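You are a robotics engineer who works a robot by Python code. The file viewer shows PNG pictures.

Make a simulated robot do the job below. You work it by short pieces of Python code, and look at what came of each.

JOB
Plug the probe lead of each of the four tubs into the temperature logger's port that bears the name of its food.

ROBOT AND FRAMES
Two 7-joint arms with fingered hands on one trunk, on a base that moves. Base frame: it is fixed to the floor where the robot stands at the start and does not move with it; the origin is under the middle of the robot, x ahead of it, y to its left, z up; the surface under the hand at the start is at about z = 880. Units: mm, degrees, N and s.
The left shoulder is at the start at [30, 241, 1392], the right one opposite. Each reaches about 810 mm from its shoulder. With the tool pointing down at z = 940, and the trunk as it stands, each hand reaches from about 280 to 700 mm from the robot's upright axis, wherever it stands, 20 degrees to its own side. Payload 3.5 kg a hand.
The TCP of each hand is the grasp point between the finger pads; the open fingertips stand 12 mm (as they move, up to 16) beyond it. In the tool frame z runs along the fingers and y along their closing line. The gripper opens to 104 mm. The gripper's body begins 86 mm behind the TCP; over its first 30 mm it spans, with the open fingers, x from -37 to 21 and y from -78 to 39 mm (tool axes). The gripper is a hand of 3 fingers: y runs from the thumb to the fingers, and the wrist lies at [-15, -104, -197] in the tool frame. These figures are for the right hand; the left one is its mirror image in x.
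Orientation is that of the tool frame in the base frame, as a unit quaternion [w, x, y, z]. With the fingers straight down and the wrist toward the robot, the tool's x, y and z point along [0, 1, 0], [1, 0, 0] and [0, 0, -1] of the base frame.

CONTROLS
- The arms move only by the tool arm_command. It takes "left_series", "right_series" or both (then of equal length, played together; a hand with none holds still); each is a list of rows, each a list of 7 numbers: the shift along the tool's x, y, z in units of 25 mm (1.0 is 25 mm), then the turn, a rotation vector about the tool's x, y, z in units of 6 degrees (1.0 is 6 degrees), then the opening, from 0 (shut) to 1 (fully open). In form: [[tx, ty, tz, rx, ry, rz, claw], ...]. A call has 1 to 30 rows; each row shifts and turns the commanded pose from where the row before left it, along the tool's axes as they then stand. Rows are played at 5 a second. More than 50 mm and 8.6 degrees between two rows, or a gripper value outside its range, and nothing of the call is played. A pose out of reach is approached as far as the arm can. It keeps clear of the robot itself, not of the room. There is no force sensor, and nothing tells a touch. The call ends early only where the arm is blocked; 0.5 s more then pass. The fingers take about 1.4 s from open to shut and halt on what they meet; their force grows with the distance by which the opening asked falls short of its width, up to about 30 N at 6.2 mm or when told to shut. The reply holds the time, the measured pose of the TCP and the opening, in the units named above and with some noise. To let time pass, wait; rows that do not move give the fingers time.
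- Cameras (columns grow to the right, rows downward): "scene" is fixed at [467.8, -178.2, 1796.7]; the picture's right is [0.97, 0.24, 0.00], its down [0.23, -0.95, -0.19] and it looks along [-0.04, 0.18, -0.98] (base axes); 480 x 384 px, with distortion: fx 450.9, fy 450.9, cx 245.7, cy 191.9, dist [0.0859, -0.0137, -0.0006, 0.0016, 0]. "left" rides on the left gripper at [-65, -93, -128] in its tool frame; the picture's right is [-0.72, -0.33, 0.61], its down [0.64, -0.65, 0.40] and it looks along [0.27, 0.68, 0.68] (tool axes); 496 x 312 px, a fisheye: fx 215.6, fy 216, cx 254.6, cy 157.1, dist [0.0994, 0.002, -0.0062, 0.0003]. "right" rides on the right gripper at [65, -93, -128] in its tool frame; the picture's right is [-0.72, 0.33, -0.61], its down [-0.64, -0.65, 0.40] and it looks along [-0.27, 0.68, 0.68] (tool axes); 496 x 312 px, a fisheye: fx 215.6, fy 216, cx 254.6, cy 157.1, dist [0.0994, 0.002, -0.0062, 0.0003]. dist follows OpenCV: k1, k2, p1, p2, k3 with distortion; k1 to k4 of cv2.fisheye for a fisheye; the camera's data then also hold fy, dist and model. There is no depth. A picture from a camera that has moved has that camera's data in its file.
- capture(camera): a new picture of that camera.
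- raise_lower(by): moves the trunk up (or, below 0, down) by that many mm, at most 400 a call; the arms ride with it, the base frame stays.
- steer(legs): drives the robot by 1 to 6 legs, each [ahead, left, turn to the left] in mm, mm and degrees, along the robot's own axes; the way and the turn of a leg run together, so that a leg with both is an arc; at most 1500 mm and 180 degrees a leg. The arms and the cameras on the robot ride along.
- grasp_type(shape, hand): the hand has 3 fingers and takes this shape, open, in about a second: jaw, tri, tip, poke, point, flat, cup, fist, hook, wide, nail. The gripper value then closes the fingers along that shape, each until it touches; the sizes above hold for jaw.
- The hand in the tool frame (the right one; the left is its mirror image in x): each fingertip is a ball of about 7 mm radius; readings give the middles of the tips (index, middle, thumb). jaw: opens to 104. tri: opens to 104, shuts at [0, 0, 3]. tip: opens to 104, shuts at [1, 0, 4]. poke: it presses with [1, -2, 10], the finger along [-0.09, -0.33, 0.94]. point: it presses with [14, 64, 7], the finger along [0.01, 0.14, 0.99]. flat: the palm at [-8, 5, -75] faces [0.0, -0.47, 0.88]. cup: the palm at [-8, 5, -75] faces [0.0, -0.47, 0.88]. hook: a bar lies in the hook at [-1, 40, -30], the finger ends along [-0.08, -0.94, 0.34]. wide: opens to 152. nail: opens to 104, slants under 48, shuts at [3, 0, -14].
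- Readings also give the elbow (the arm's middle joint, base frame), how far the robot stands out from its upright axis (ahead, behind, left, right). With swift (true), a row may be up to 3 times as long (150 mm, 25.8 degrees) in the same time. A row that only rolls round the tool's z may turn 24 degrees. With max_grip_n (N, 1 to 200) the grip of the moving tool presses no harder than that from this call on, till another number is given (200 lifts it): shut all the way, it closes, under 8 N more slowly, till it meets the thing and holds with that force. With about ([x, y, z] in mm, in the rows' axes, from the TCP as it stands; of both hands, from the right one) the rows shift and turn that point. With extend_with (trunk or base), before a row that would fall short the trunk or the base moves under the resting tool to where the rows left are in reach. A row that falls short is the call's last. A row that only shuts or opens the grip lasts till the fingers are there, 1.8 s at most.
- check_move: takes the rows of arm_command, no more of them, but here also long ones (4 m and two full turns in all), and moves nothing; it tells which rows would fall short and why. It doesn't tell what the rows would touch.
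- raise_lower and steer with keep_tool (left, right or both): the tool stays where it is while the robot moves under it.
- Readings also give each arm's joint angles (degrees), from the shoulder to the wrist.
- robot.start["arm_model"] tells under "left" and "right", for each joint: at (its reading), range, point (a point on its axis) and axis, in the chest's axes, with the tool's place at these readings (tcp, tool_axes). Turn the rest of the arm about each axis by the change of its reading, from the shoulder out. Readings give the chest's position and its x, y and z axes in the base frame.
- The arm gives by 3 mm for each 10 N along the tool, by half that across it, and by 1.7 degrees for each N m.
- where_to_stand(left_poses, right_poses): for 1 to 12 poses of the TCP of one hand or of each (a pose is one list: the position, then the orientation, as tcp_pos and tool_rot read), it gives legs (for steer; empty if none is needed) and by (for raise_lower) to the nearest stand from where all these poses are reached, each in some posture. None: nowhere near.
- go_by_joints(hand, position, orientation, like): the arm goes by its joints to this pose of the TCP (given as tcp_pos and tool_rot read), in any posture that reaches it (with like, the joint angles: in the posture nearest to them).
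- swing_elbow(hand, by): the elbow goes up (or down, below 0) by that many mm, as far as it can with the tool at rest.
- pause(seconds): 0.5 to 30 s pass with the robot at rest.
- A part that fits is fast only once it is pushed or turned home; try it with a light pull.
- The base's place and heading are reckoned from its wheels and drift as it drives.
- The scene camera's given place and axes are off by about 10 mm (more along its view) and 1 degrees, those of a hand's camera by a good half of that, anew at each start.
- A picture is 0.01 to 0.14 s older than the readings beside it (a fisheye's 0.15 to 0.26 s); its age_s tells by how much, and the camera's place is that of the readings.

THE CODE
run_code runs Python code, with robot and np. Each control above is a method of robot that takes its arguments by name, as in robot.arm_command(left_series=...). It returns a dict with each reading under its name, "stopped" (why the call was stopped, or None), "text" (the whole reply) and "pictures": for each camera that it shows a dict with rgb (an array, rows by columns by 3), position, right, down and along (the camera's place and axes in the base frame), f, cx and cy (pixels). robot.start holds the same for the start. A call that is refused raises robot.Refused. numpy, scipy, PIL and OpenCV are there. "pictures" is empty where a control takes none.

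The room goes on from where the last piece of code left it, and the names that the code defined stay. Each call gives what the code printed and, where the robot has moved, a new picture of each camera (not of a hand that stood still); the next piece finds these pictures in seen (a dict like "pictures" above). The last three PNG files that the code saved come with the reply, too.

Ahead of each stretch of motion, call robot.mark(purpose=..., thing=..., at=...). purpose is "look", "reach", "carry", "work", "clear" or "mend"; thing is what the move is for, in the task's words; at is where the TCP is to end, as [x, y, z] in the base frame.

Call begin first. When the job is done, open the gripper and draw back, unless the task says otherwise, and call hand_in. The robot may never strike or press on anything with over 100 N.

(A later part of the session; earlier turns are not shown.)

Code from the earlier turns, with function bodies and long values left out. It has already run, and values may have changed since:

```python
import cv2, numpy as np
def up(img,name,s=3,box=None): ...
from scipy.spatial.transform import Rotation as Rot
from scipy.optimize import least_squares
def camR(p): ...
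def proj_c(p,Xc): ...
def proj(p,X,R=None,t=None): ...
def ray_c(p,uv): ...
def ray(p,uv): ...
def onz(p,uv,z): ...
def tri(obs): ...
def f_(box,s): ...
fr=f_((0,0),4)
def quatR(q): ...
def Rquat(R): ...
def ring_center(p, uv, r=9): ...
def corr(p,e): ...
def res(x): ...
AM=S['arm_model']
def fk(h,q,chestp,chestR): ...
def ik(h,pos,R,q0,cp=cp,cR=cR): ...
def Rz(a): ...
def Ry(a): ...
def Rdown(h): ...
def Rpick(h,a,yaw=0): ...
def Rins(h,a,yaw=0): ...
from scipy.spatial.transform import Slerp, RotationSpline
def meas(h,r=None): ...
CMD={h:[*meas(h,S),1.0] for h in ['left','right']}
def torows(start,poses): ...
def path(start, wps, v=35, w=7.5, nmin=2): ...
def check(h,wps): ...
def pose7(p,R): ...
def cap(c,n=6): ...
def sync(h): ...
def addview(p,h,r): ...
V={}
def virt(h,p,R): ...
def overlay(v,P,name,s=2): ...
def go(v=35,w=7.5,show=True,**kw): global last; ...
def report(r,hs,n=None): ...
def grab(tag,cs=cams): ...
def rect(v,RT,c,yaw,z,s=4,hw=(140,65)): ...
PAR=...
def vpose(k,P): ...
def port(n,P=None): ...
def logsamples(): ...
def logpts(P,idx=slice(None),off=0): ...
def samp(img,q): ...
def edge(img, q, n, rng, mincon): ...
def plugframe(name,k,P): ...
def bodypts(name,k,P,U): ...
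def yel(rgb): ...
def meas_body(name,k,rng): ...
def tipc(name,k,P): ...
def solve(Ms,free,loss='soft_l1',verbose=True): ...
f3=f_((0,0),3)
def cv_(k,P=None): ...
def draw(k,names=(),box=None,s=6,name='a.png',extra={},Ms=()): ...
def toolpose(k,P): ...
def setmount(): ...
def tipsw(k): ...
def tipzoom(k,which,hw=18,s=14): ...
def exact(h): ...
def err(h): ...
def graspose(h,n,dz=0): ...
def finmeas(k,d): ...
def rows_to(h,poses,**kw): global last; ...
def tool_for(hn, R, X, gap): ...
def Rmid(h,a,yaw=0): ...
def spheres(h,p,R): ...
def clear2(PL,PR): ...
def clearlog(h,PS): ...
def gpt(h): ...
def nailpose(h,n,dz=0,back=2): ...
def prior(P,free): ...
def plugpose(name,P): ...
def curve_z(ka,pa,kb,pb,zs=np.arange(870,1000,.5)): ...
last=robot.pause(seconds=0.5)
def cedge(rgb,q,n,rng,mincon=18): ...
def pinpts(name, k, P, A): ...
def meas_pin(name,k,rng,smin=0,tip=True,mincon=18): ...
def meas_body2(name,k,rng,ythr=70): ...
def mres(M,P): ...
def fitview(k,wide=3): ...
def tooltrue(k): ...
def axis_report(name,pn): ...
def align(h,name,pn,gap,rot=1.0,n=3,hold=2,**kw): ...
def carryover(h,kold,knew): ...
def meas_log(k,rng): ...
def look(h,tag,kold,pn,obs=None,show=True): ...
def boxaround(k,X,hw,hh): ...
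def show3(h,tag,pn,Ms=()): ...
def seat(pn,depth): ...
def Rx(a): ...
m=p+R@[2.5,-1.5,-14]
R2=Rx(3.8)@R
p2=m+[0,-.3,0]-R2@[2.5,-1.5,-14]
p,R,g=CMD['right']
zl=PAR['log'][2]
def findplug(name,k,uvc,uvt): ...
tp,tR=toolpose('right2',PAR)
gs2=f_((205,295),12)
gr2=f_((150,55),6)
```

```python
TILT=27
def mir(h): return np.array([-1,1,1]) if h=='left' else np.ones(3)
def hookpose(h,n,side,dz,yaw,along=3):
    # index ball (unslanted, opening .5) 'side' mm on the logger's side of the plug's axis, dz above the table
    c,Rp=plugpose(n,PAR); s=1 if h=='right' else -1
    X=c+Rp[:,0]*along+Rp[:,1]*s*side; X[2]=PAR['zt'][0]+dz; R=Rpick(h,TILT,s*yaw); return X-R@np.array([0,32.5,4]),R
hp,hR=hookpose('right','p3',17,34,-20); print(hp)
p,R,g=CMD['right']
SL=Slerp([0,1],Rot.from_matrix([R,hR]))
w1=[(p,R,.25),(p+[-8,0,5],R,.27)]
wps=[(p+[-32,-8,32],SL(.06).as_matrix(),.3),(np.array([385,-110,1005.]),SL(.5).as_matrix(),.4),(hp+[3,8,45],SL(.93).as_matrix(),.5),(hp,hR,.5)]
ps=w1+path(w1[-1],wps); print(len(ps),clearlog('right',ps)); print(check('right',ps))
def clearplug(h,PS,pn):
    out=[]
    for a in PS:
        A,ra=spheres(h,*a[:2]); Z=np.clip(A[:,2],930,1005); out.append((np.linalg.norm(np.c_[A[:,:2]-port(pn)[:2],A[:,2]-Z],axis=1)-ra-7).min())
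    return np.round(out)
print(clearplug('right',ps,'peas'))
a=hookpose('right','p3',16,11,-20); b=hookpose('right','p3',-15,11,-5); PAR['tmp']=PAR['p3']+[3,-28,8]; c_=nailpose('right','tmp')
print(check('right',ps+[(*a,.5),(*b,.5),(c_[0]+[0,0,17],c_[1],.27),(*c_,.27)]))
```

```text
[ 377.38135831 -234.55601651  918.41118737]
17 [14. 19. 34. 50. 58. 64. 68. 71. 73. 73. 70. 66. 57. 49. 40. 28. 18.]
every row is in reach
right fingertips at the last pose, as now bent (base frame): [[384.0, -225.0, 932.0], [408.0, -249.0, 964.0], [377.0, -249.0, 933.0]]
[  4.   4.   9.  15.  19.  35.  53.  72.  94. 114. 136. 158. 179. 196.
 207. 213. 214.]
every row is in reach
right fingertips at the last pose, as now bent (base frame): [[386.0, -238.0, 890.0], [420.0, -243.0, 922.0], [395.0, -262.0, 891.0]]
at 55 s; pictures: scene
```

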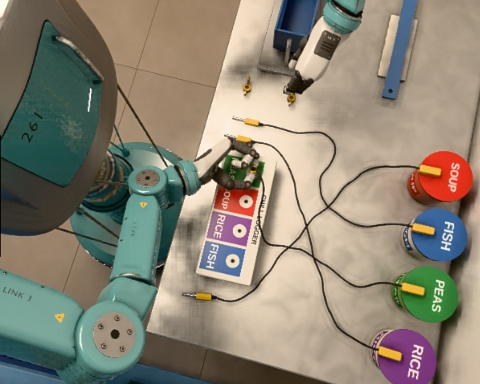

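```python
robot.mark(purpose='clear',thing='plug of the PEAS probe lead',at=ps[3][0].round().tolist())
ps=[(p,R,.25),(p+[-2,0,1],R,.27),(p+[-10,0,6],R,.27)]; rest=path(ps[-1],wps)
r=rows_to('right',ps+rest[:2],max_grip_n=5)
robot.mark(purpose='reach',thing='plug of the SOUP probe lead',at=hp.round().tolist())
r=rows_to('right',rest[2:]+[rest[-1]]*2); err('right'); grab('24')
fitview('right24')
for rng in [2.5,1.3]: solve([meas_body('p3','right24',rng),meas_pin('p3','right24',rng)],['p3'])
c,Rp=plugpose('p3',PAR); tp,tR=tooltrue('right24'); print([(Rp.T@(tp+tR@t-c)).round(1) for t in V['right24']['tips']])
_=draw('right24',['p3'],(150,60,330,270),6,'a.png',tipsw('right24'))
```

```text
rows 5 stopped None t 56.9
right [398.8  24.6 985.9] err [ 0.4 -0.7 -0.7] [0.18 0.15 0.24] gap 31.8 [[2.2, 23.2, -13.3], [-8.7, -2.1, -47.3], [2.3, -23.3, -14.7]] [71.0, 21.5, -119.4, 119.1, -20.6, -64.0, 32.8] [299.2, -327.1, 1211.2]
chest [17.4, 0.2, 1331.0] [-1.6, 0.7, 0.1]
rows 15 stopped stopped in row 8 (right hand): the arm was blocked; the commanded pose is now the measured one t 60.7
right [ 387.3 -154.1  996.8] err [ 9.9 80.5 78.4] [ -5.68 -29.11   4.87] gap 47.6 [[0.2, 31.5, -13.9], [-8.7, -2.1, -47.3], [0.4, -31.9, -13.8]] [109.8, 45.9, -143.3, 115.5, 109.1, -9.0, -34.5] [256.1, -447.5, 1375.5]
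chest [17.9, -0.5, 1333.9] [-1.4, 0.4, 0.1]
right exact [ 386.67 -154.02  997.02] err [ 9.29 80.54 78.61] [ -5.6  -29.11   4.91]
right24 n 206 rms 0.39 v [-0.96  1.45 -2.78 -0.05 -0.04  0.04] shift [-1.3  -2.97  0.51]
p3 [ 385.92 -220.72   11.65] [0.19 0.09 0.21]
p3 [ 385.75 -220.72   11.94] [0.18 0.09 0.21]
[array([ 25.5,  90.2, 125.7]), array([ 16.6,  55.1, 157.5]), array([ -2.5,  33.4, 122. ])]
at 61 s; pictures: scene, right, a.png
```

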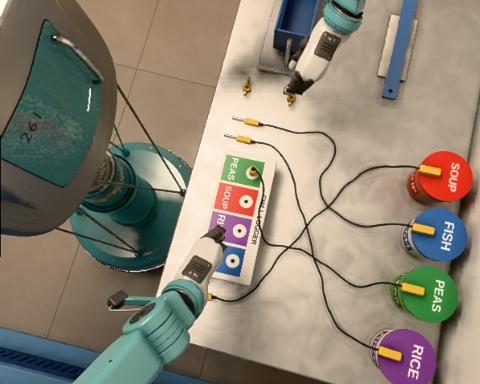

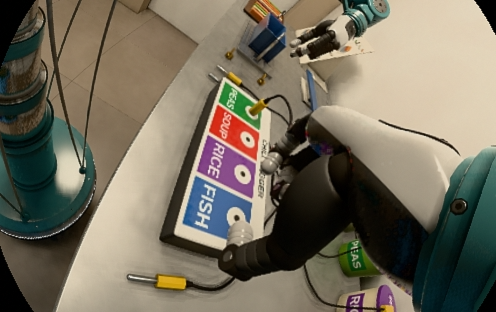

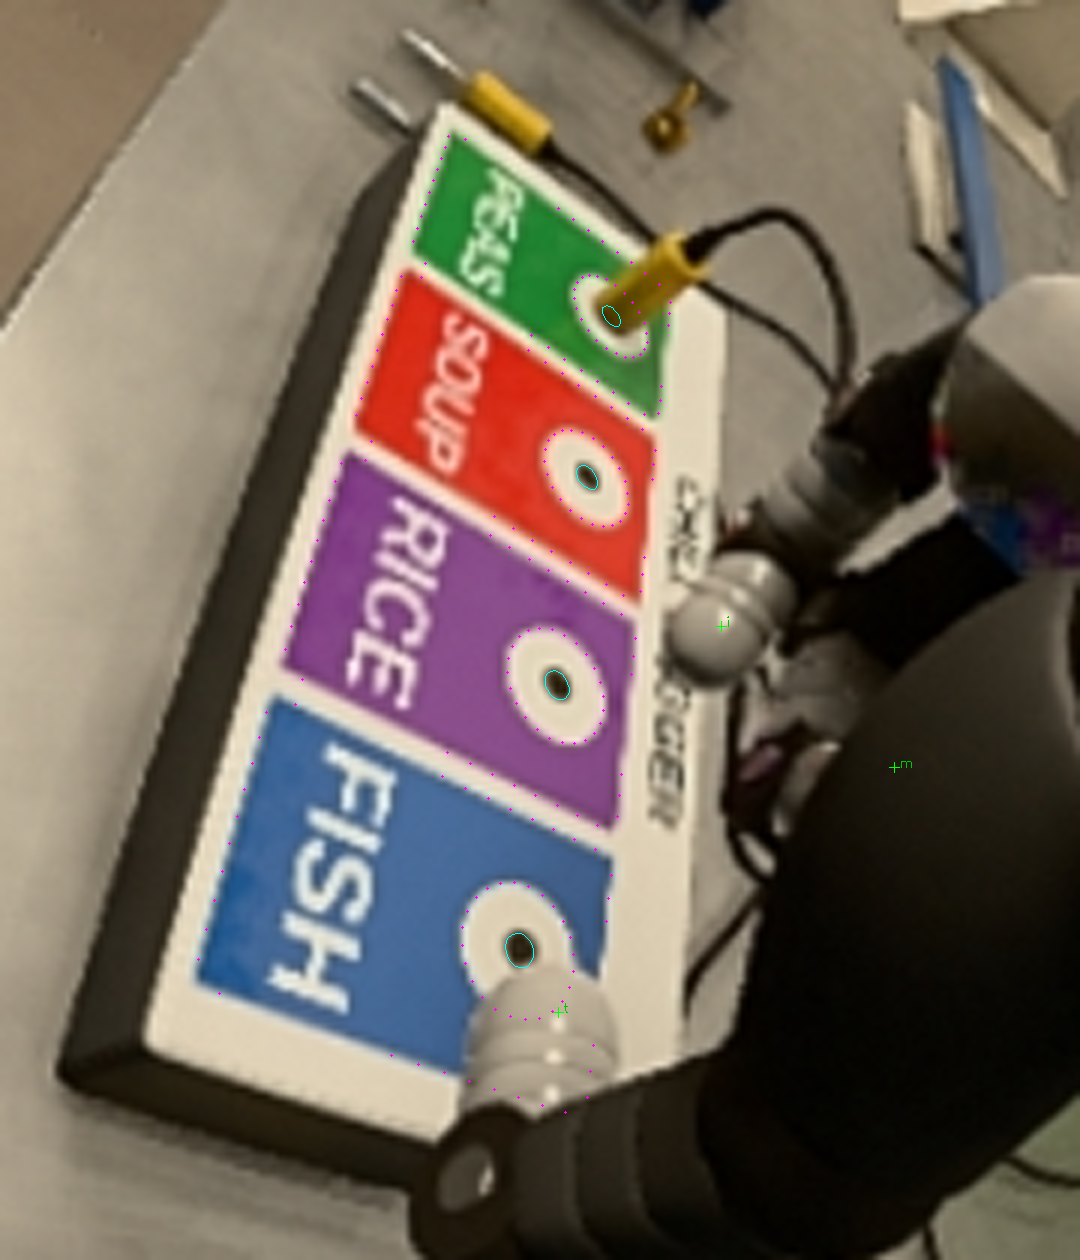

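```python
print(last['text'])
up(V['left24']['rgb'],'a.png',3); up(V['left23']['rgb'],'b.png',3); up(V['right24']['rgb'],'c.png',3)
```

```text
time: 60.7
left_tcp_pos: [447.5, 222.3, 1005.0]
left_tool_rot: [0.002, 0.985, -0.002, -0.173]
left_finger_gap: 35.8
left_shape: tip
left_fingertips: [[0.8, 24.8, 4.3], [9.2, -4.5, -46.7], [-0.1, -25.6, 2.6]]
left_joint angles: [49.6, 28.4, -32.1, 65.0, 84.1, -104.0, -61.7]
left_elbow: [253.1, 367.9, 1165.5]
right_tcp_pos: [387.3, -154.1, 996.8]
right_tool_rot: [0.025, 0.124, 0.992, 0.025]
right_finger_gap: 47.6
right_shape: nail
right_fingertips: [[0.2, 31.5, -13.9], [-8.7, -2.1, -47.3], [0.4, -31.9, -13.8]]
right_joint angles: [109.8, 45.9, -143.3, 115.5, 109.1, -9.0, -34.5]
right_elbow: [256.1, -447.5, 1375.5]
right joints allow a turn about the tool's z of: [0.0, -180.0]
trunk travel left (down, up): [-429.0, 325.0]
robot x, y, heading: [-1.4, 0.4, 0.1]
stands out: [581.0, 240.0, 444.0, 522.0]
chest position: [17.9, -0.5, 1333.9]
chest axes: [[0.9988, -0.0002, -0.0483], [0.0002, 1.0, -0.0004], [0.0483, 0.0004, 0.9988]]
stopped in row 8 (right hand): the arm was blocked; the commanded pose is now the measured one
at 61 s; pictures: a.png, b.png, c.png
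```

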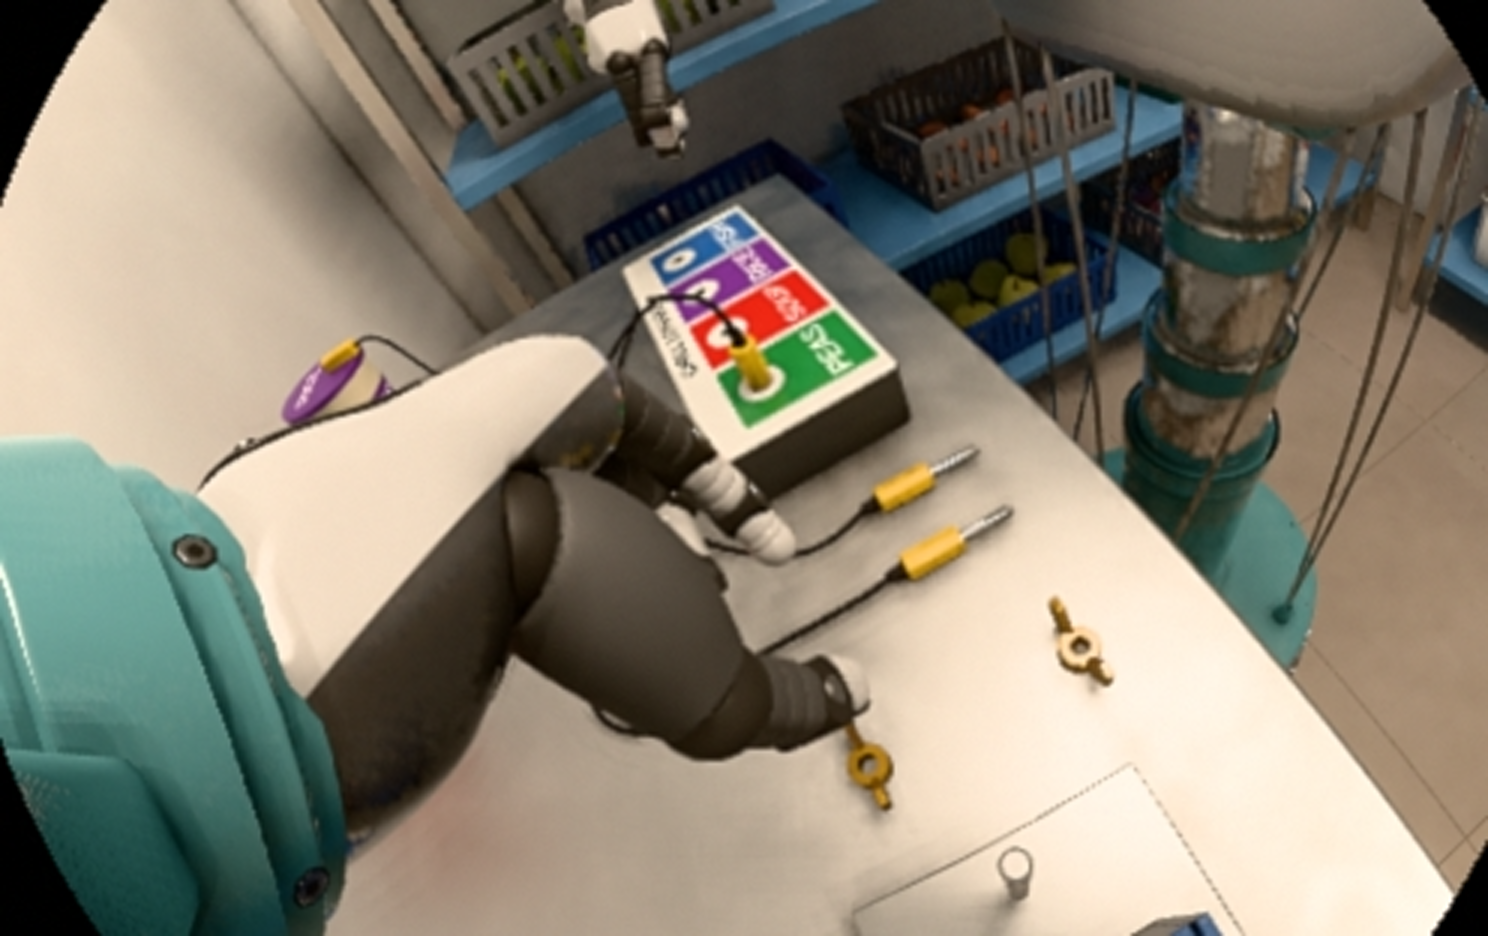

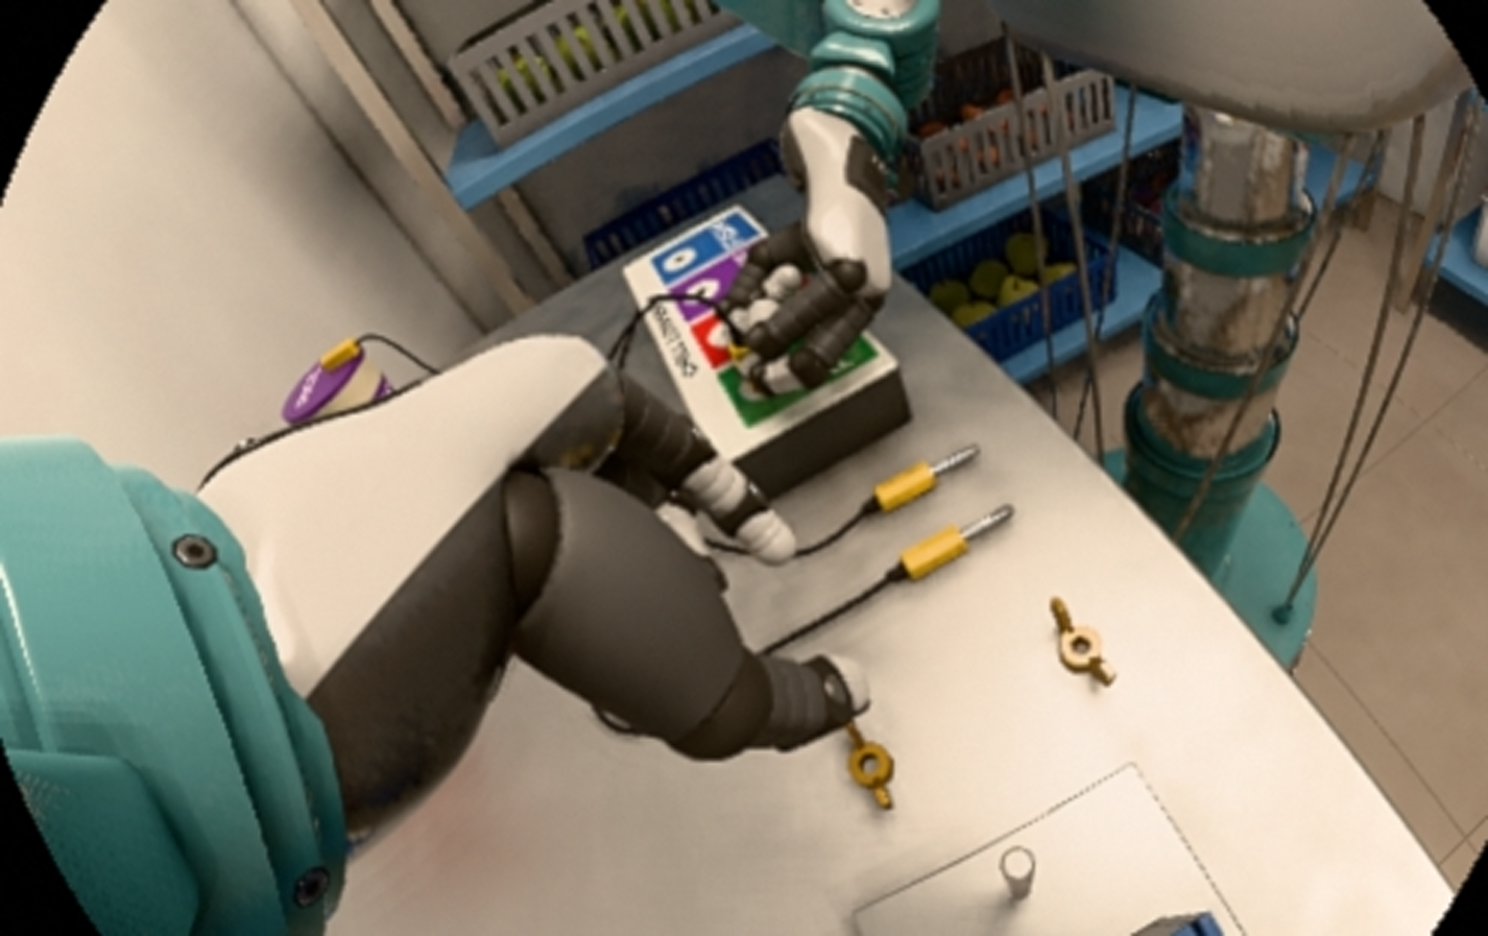

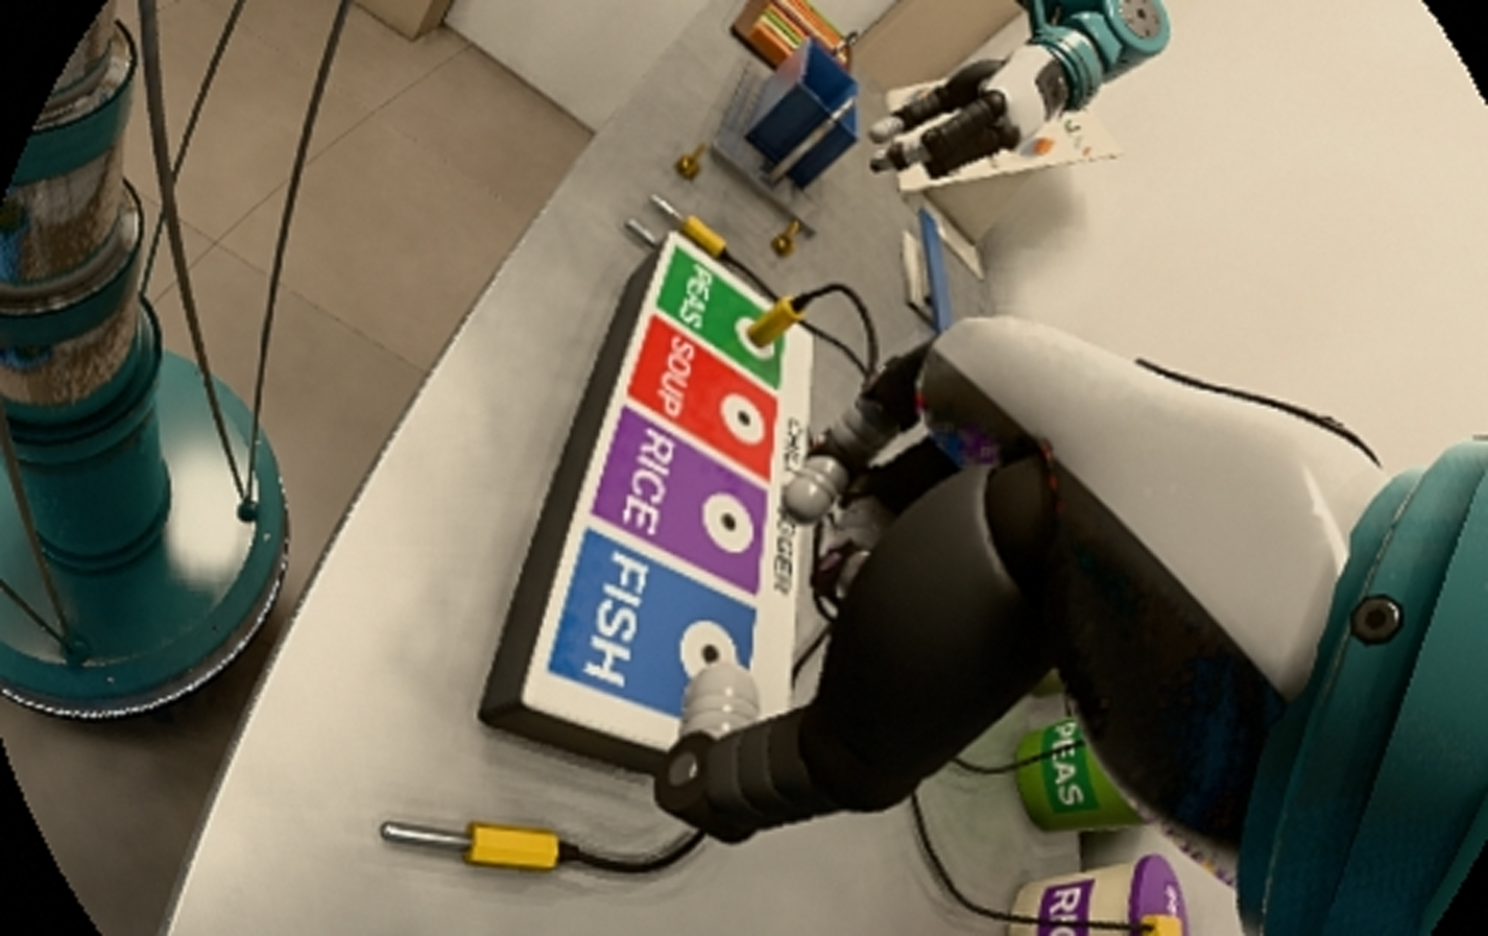

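```python
def plane(k,a,b):
    v=cv_(k); n=np.cross(ray(v,a),ray(v,b)); n/=np.linalg.norm(n); return n,n@v['position']
def line(p1,p2,xs=(0,250,500)):
    for x in xs:
        print(np.linalg.solve(np.array([p1[0],p2[0],[1,0,0]]),[p1[1],p2[1],x]).round())
line(plane('scene0',f3(3,986),f3(385,1086)),plane('left24',f3(890,250),f3(1180,128)))
for z in [900,950,1000]: print(z,onz(cv_('left24'),f3(445,182),z).round(),onz(cv_('left24'),f3(780,15),z).round())
print(tri([(cv_('left2'),f3(445,186)),(cv_('left24'),f3(443,180))]))
cp=np.array(last['chest position']); cR=np.array(last['chest axes']).T
q=np.array(last['right_joint angles']); print(fk('right',q,cp,cR)[2].round())
up(V['scene24']['rgb'],'a.png',5,(0,230,260,384)); up(V['right0']['rgb'],'b.png',3); up(V['right2']['rgb'],'c.png',3)
```

```text
[   0. -421.  658.]
[ 250. -420.  669.]
[ 500. -418.  680.]
900 [  745. -1025.   900.] [  41. -943.  900.]
950 [ 684. -762.  950.] [ 118. -697.  950.]
1000 [ 624. -499. 1000.] [ 196. -450. 1000.]
(array([ 553.52264117, -211.68866533, 1055.58102295]), [array([-1.9,  0.5]), array([ 1.7, -0.5])])
[[  38. -174. 1333.]
 [  38. -241. 1333.]
 [  98. -306. 1351.]
 [ 257. -446. 1376.]
 [ 309. -398. 1314.]
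 [ 365. -269. 1188.]
 [ 375. -235. 1146.]]
at 61 s; pictures: a.png, b.png, c.png
```

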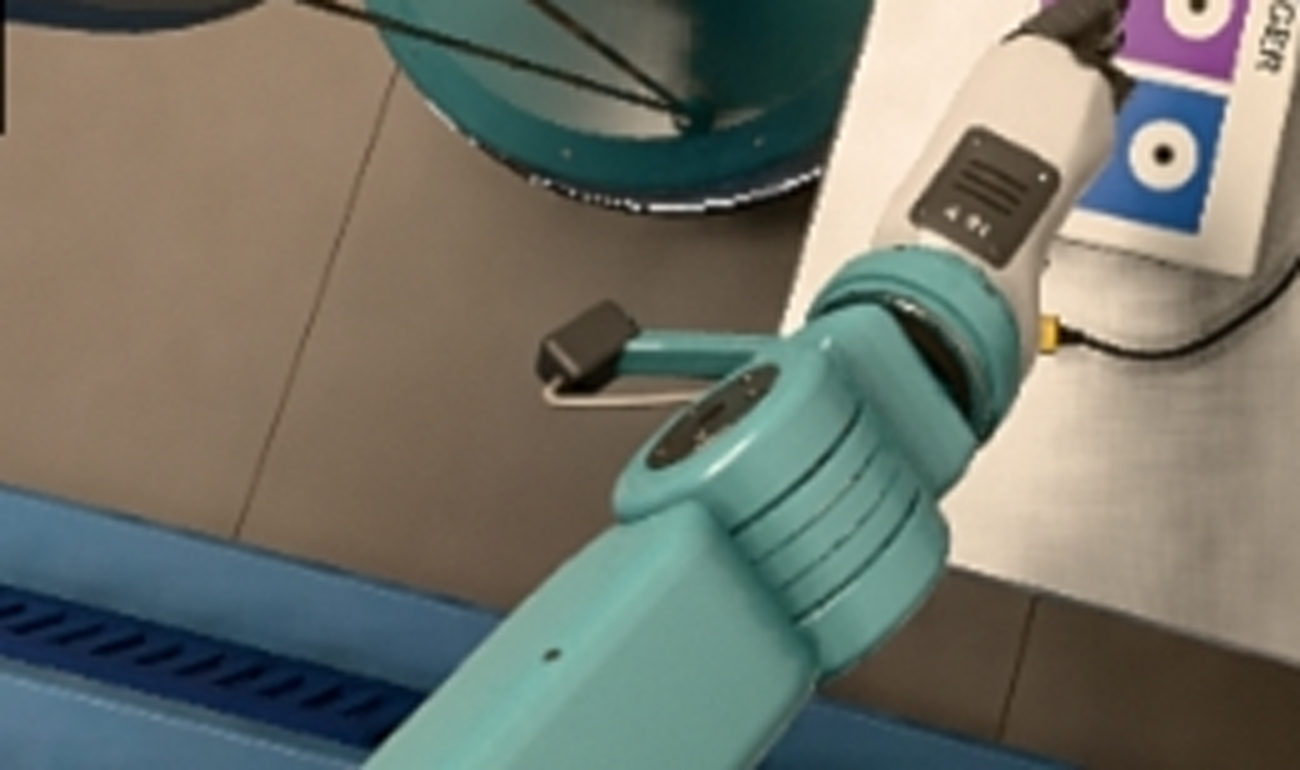

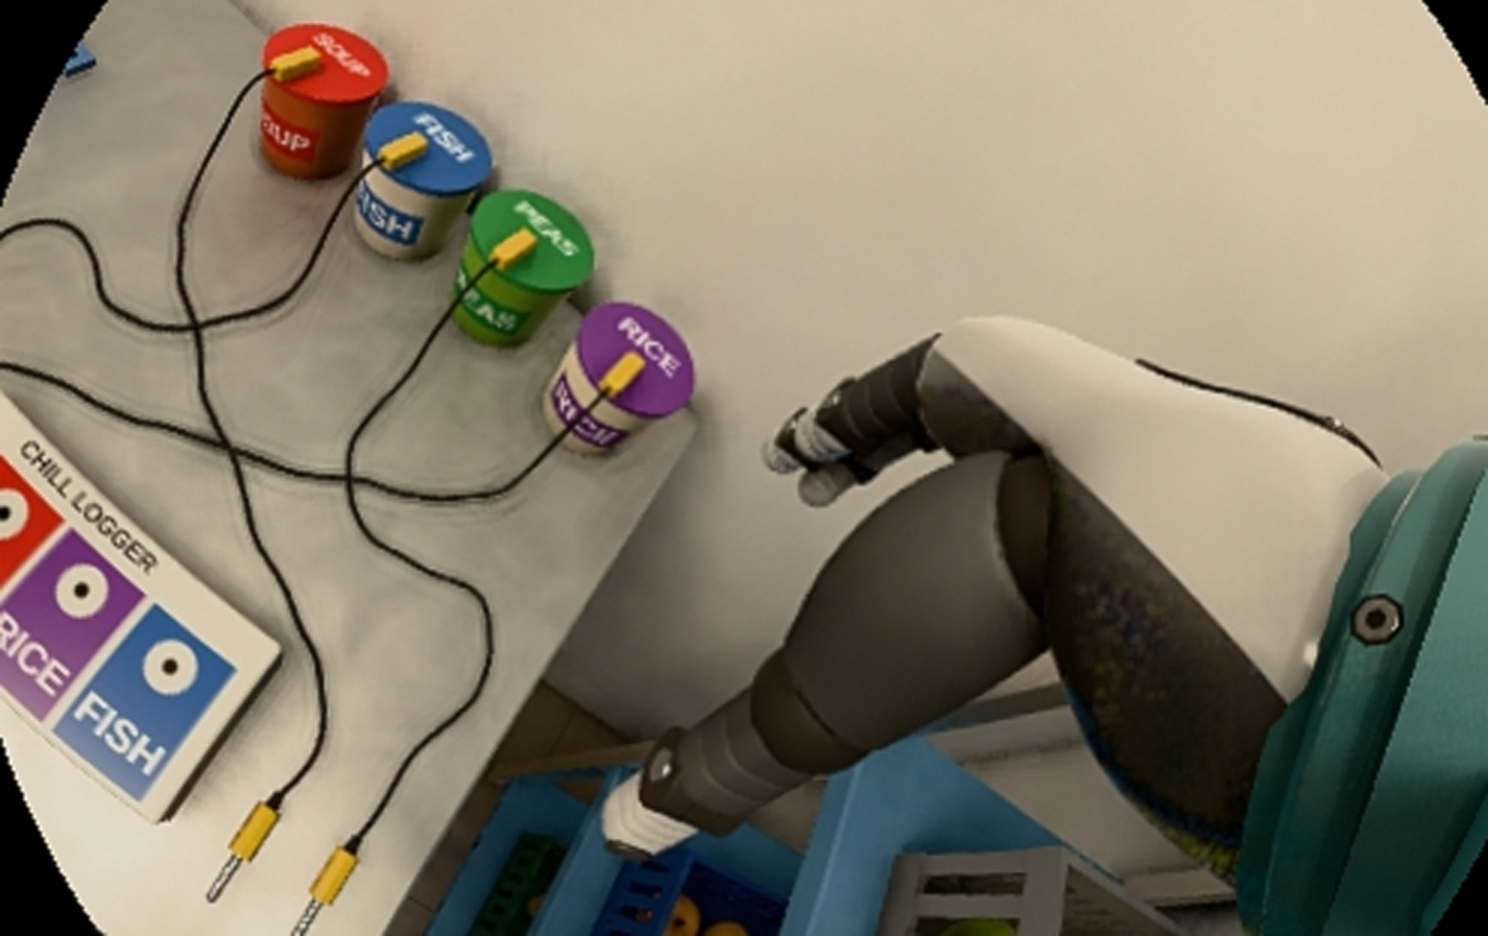

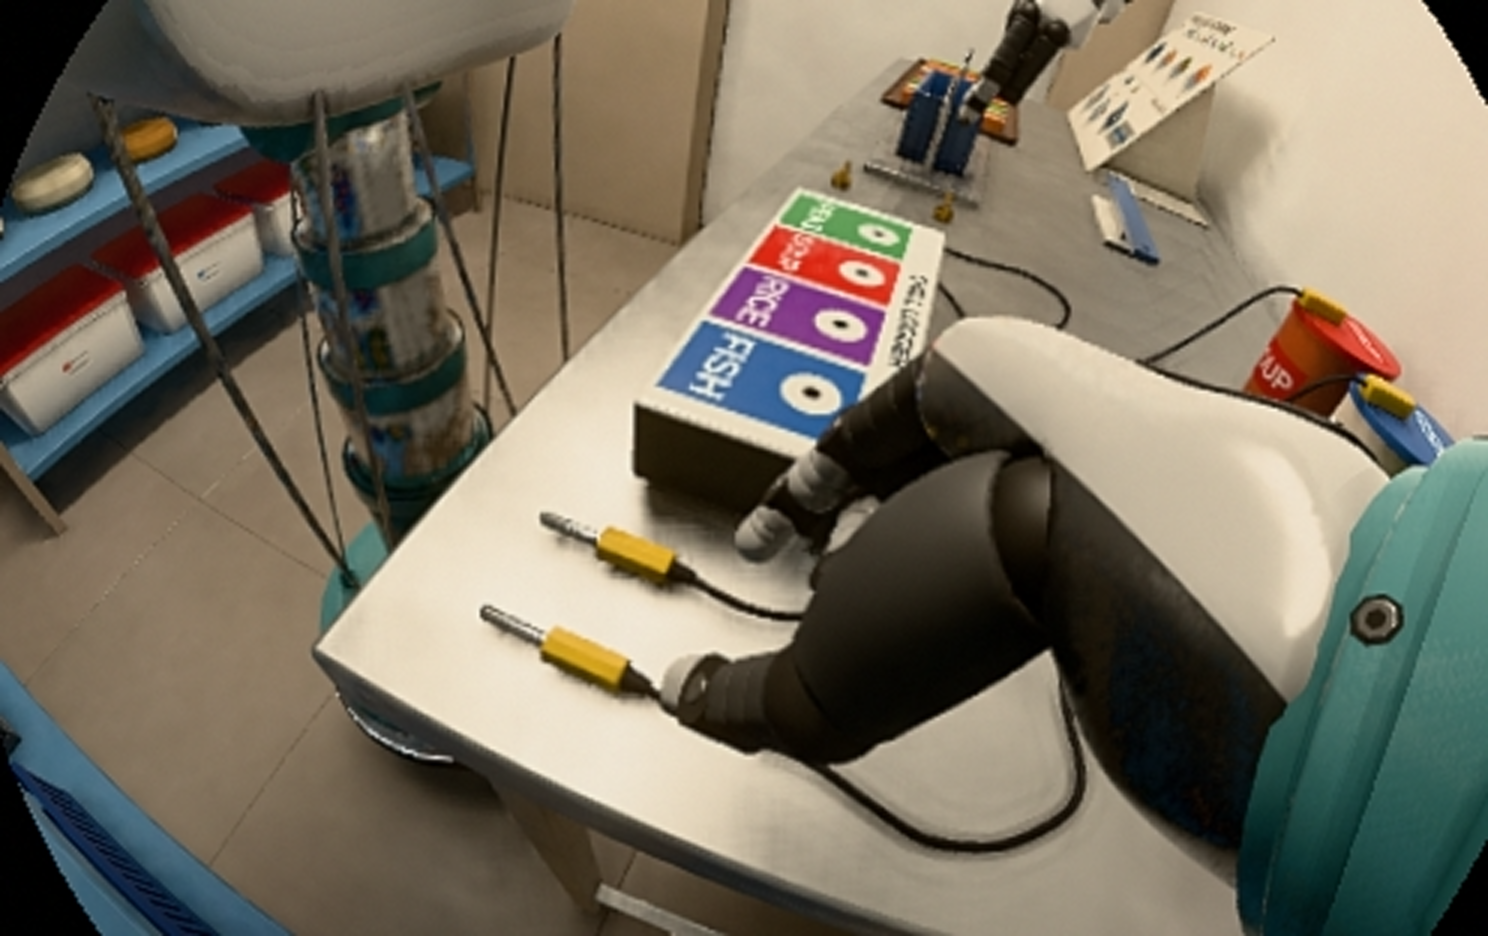

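```python
up(V['right0']['rgb'],'a.png',7,(130,220,400,312))
print(tri([(cv_('right0'),f3(866,752)),(cv_('left24'),f3(443,180))]))
line(plane('right0',f3(862,762),f3(808,930)),plane('left24',f3(447,180),f3(780,12)))
line(plane('right0',f3(612,785),f3(545,925)),plane('left24',f3(890,250),f3(1180,128)))
g=f_((0,230),5)
line(plane('right0',f3(612,785),f3(545,925)),plane('scene24',g(0,658),g(370,750)))
line(plane('right0',f3(503,787),f3(425,930)),plane('scene24',g(0,483),g(500,612)))
```

```text
(array([ 613.86448408, -509.79546473,  996.04790432]), [array([ 2.8, -6. ]), array([ 3.8, -0.7])])
[   0. -488.  992.]
[ 250. -494.  995.]
[ 500. -500.  999.]
[   0. -521.  593.]
[ 250. -511.  609.]
[ 500. -501.  626.]
[   0. -481.  691.]
[ 250. -483.  678.]
[ 500. -485.  665.]
[   0. -506.  222.]
[ 250. -530.  111.]
[ 500. -553.   -1.]
at 61 s; pictures: a.png
```

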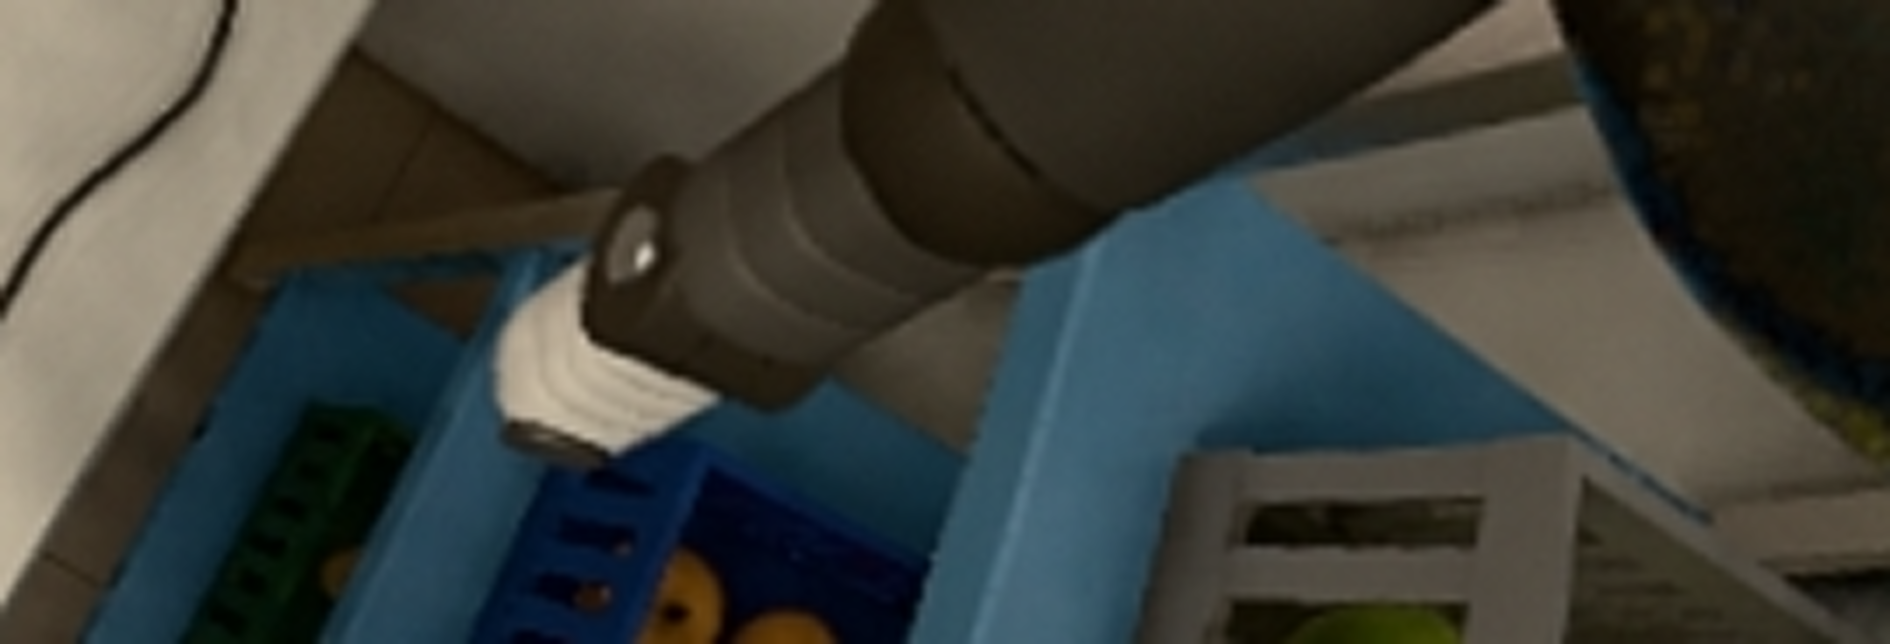

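```python
def ik2(h,pos,R,q0,ez=None):
    rg=np.array(AM[h]['range'])
    def r(q):
        p,Rr,J=fk(h,q,cp,cR)
        return np.r_[p-pos,200*Rot.from_matrix(Rr.T@R).as_rotvec(),0.01*(q-q0),0 if ez is None else .3*(J[3,2]-ez)]
    s=least_squares(r,np.clip(q0,rg[:,0]+.1,rg[:,1]-.1),bounds=(rg[:,0],rg[:,1])); return s.x,np.linalg.norm(s.fun[:6]),fk(h,s.x,cp,cR)[2]
pe,Re=exact('right'); CMD['right']=[pe,Re,.46]
for tgt,Rt in [(np.array([385,-10,1025.]),Re),(np.array([385,-20,1010.]),Rpick('right',20,0)),(np.array([385,-40,1010.]),Rpick('right',20,-35))]:
    qq=q.copy(); print(tgt)
    for pp,RR,_ in path(CMD['right'],[(tgt,Rt,.5)]):
        qq,e,J=ik2('right',pp,RR,qq)
    print(' end',qq.round(),e.round(1),J[3].round())
    for ez in np.arange(J[3,2]-40,1080,-40):
        qq,e,J=ik2('right',tgt,Rt,qq,ez); print('   ',qq.round(),e.round(1),J[3].round())
```

```text
[ 385.  -10. 1025.]
 end [  98.   30. -119.  114.   64.  -25.   22.] 0.0 [ 313. -368. 1344.]
    [  88.   33. -108.  114.   66.  -34.   14.] 0.0 [ 304. -383. 1304.]
    [ 78.  35. -96. 114.  65. -42.   8.] 0.0 [ 292. -390. 1264.]
    [ 68.  35. -84. 114.  64. -51.   2.] 0.0 [ 278. -390. 1224.]
    [ 57.  33. -71. 114.  61. -59.  -3.] 0.0 [ 260. -382. 1184.]
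    [ 46.  29. -58. 114.  58. -68.  -9.] 0.0 [ 240. -364. 1144.]
    [ 36.  21. -45. 114.  53. -79. -16.] 0.0 [ 214. -332. 1104.]
[ 385.  -20. 1010.]
 end [  91.   23. -116.   85.  138.  -46.  -49.] 0.0 [ 326. -333. 1314.]
    [  82.   25. -101.   85.  122.  -53.  -41.] 0.0 [ 316. -345. 1274.]
    [ 72.  26. -86.  85. 110. -62. -36.] 0.0 [ 303. -348. 1234.]
    [ 62.  24. -71.  85.  98. -72. -33.] 0.0 [ 288. -340. 1194.]
    [ 52.  19. -55.  85.  87. -83. -33.] 0.0 [ 269. -319. 1154.]
    [ 42.  10. -36.  85.  71. -98. -35.] 0.0 [ 244. -276. 1114.]
[ 385.  -40. 1010.]
 end [ 108.   26. -140.  108.  129.   -5.   -9.] 0.0 [ 313. -356. 1386.]
    [  99.   33. -127.  108.   97.  -16.   16.] 0.0 [ 303. -387. 1346.]
    [  89.   38. -113.  108.   89.  -26.   17.] 0.0 [ 290. -406. 1306.]
    [ 78.  41. -99. 108.  83. -35.  16.] 0.0 [ 276. -416. 1266.]
    [ 66.  41. -84. 108.  79. -45.  14.] 0.0 [ 260. -417. 1226.]
    [ 55.  39. -70. 108.  74. -54.  11.] 0.0 [ 243. -409. 1186.]
    [ 44.  34. -55. 108.  69. -64.   7.] 0.0 [ 223. -391. 1146.]
    [ 34.  26. -41. 108.  63. -76.   2.] 0.0 [ 200. -358. 1106.]
at 61 s; pictures: none, as the robot has not moved
```

```python
tgt=np.array([388,-65,1008.]); Rt=Rpick('right',24,2)
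robot.mark(purpose='mend',thing='right elbow away from the rack',at=tgt.tolist())
ps=path(CMD['right'],[(tgt,Rt,.76)],v=18,w=5); print(check('right',ps))
r=rows_to('right',ps); err('right')
q=np.array(last['right_joint angles']); qq=q.copy()
for ez in np.arange(last['right_elbow'][2]-30,1100,-30):
    qq,e,J=ik2('right',tgt,Rt,qq,ez); print('   ',qq.round(),e.round(1),J[3].round())
```

```text
every row is in reach
right fingertips at the last pose, as now bent (base frame): [[390.0, -35.0, 1021.0], [414.0, -68.0, 1047.0], [393.0, -98.0, 1021.0]]
rows 8 stopped None t 63.5
right [ 387.7  -66.2 1007.6] err [-0.3 -1.2 -0.4] [-0.13 -0.35  0.14] gap 79.2 [[-0.3, 47.2, 4.2], [-8.7, -2.1, -47.3], [-0.8, -47.2, 3.3]] [88.0, 27.4, -112.5, 81.2, 138.1, -55.6, -54.6] [314.1, -355.5, 1300.2]
chest [16.8, 0.2, 1334.8] [-1.6, 0.7, 0.1]
right exact [ 386.75  -66.32 1007.75] err [-1.25 -1.32 -0.25] [-0.14 -0.24  0.1 ]
    [  81.   29. -100.   81.  127.  -61.  -49.] 0.0 [ 308. -364. 1270.]
    [ 73.  30. -88.  81. 117. -67. -44.] 0.0 [ 298. -366. 1240.]
    [ 65.  29. -76.  81. 108. -74. -41.] 0.0 [ 287. -362. 1210.]
    [ 57.  26. -63.  81.  99. -82. -39.] 0.0 [ 275. -351. 1180.]
    [ 50.  22. -50.  81.  89. -91. -39.] 0.0 [ 262. -331. 1150.]
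    [  43.   14.  -34.   81.   77. -102.  -40.] 0.0 [ 246. -297. 1120.]
at 64 s; pictures: scene, right
```

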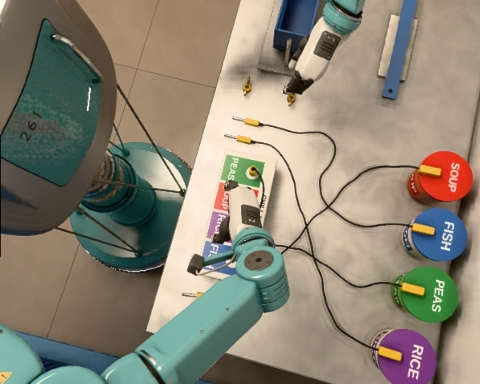

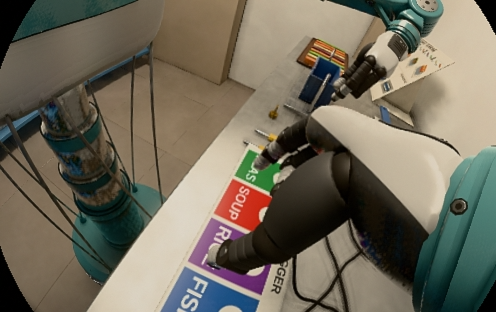

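```python
r=robot.swing_elbow(hand='right',by=-170); last=r; report(r,['right']); err('right')
def elbows(h,ps):
    global cp,cR
    cp=np.array(last['chest position']); cR=np.array(last['chest axes']).T
    qq=np.array(last[h+'_joint angles']); out=[]
    for pp,RR,_ in ps:
        qq,e,J=ik2(h,pp,RR,qq); out.append(J[3])
    out=np.array(out); print('elbow y',out[:,1].round(),'z',out[:,2].round(),'end q',qq.round())
def hookpose(h,n,side,dz,yaw,along=4,tilt=24):
    c,Rp=plugpose(n,PAR); s=1 if h=='right' else -1
    X=c+Rp[:,0]*along+Rp[:,1]*s*side; X[2]=PAR['zt'][0]+dz; R=Rpick(h,tilt,s*yaw); return X-R@np.array([0,47.2,4.2]),R
hp,hR=hookpose('right','p3',18,32,0); print(hp)
wps=[(hp+[3,25,75],hR,.76),(hp+[0,0,30],hR,.76),(hp,hR,.76)]
ps=path(CMD['right'],wps); elbows('right',ps); print(check('right',ps))
for pp,RR,_ in ps: print((pp+RR@[0,47,4]).round(),(pp+RR@[0,-47,4]).round())
```

```text
rows None stopped None t 65.4
right [ 387.7  -65.9 1007.6] err [-0.3 -0.9 -0.4] [ 0.16 -0.1  -0.16] gap 79.1 [[-0.3, 47.2, 4.2], [-8.7, -2.1, -47.3], [0.2, -48.8, 2.7]] [45.4, 17.8, -41.0, 81.1, 82.6, -96.5, -39.3] [250.7, -315.5, 1131.7]
chest [16.6, 0.5, 1334.6] [-1.6, 0.7, 0.1]
right exact [ 387.07  -66.6  1006.33] err [-0.93 -1.6  -1.67] [ 0.03 -0.15 -0.17]
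[ 387.64438296 -249.48010716  916.6840522 ]
elbow y [-327. -351. -370. -384. -395. -403. -402. -395. -392.] z [1135. 1137. 1140. 1143. 1146. 1147. 1142. 1137. 1135.] end q [ 38.  33. -35.  65.  86. -97. -69.]
every row is in reach
right fingertips at the last pose, as now bent (base frame): [[385.0, -203.0, 913.0], [414.0, -253.0, 956.0], [385.0, -298.0, 914.0]]
[ 386.  -40. 1004.] [ 389. -134. 1004.]
[ 387.  -79. 1003.] [ 389. -173. 1003.]
[ 388. -113. 1000.] [ 390. -207. 1000.]
[ 388. -142.  997.] [ 389. -236.  997.]
[ 389. -167.  991.] [ 389. -261.  991.]
[ 388. -188.  979.] [ 388. -282.  979.]
[ 386. -202.  947.] [ 386. -296.  947.]
[ 386. -202.  925.] [ 386. -296.  925.]
[ 386. -202.  913.] [ 386. -296.  913.]
at 65 s; pictures: scene
```

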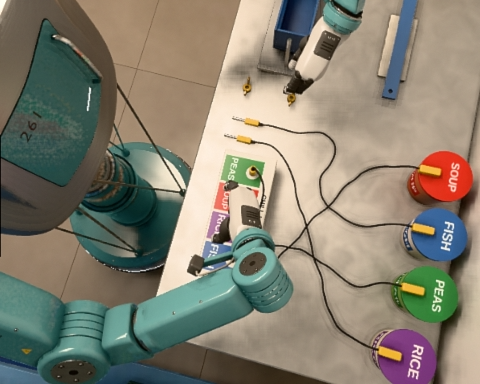

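```python
hp,hR=hookpose('right','p3',18,32,0,tilt=28)
wps=[(hp+[3,75,66],hR,.76),(hp+[1,10,45],hR,.76),(hp+[0,0,20],hR,.76),(hp,hR,.76)]
ps=path(CMD['right'],wps,v=30); elbows('right',ps); print(check('right',ps))
for pp,RR,_ in ps: print((pp+RR@[0,47,4]).round(),end=' ')
robot.mark(purpose='reach',thing='plug of the SOUP probe lead',at=hp.round().tolist())
r=rows_to('right',ps+[ps[-1]]*2); err('right'); grab('25')
fitview('right25')
for rng in [2.5,1.3]: solve([meas_body('p3','right25',rng),meas_pin('p3','right25',rng)],['p3'])
c,Rp=plugpose('p3',PAR); tp,tR=tooltrue('right25'); print([(Rp.T@(tp+tR@t-c)).round(1) for t in V['right25']['tips']])
_=draw('right25',['p3'],(150,60,330,290),5,'a.png',tipsw('right25'))
```

```text
elbow y [-322. -337. -352. -364. -378. -389. -391. -385. -381.] z [1134. 1135. 1136. 1139. 1142. 1145. 1144. 1141. 1139.] end q [  41.   31.  -37.   59.   86. -100.  -69.]
every row is in reach
right fingertips at the last pose, as now bent (base frame): [[385.0, -204.0, 913.0], [417.0, -254.0, 954.0], [385.0, -299.0, 914.0]]
[ 386.  -33. 1002.] [387. -62. 995.] [388. -92. 988.] [ 389. -121.  981.] [ 389. -152.  973.] [ 388. -182.  964.] [ 386. -200.  945.] [ 386. -202.  924.] [ 386. -202.  913.] rows 11 stopped None t 67.7
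right [ 385.5 -248.5  916.3] err [-2.4  1.  -0.3] [ 0.14 -0.23  0.08] gap 79.1 [[-0.3, 47.2, 4.2], [-8.7, -2.1, -47.3], [0.2, -48.8, 2.7]] [40.3, 31.3, -36.1, 60.3, 86.3, -100.1, -68.9] [217.1, -383.0, 1138.9]
chest [16.9, 0.2, 1334.6] [-1.6, 0.7, 0.1]
right exact [ 385.03 -248.56  916.97] err [-2.88  0.92  0.42] [ 0.05 -0.21  0.22]
right25 n 120 rms 0.54 v [0.32 0.12 0.68 0.05 0.15 0.07] shift [ 0.28  0.49 -0.51]
p3 [ 385.7  -220.57    9.12] [0.15 0.1  0.23]
p3 [ 385.52 -220.44    9.03] [0.12 0.09 0.21]
[array([ 1.5, 19.9, 25.6]), array([ 24.8, -33.8,  67.1]), array([-13.2, -75. ,  26.9])]
at 68 s; pictures: scene, right, a.png
```

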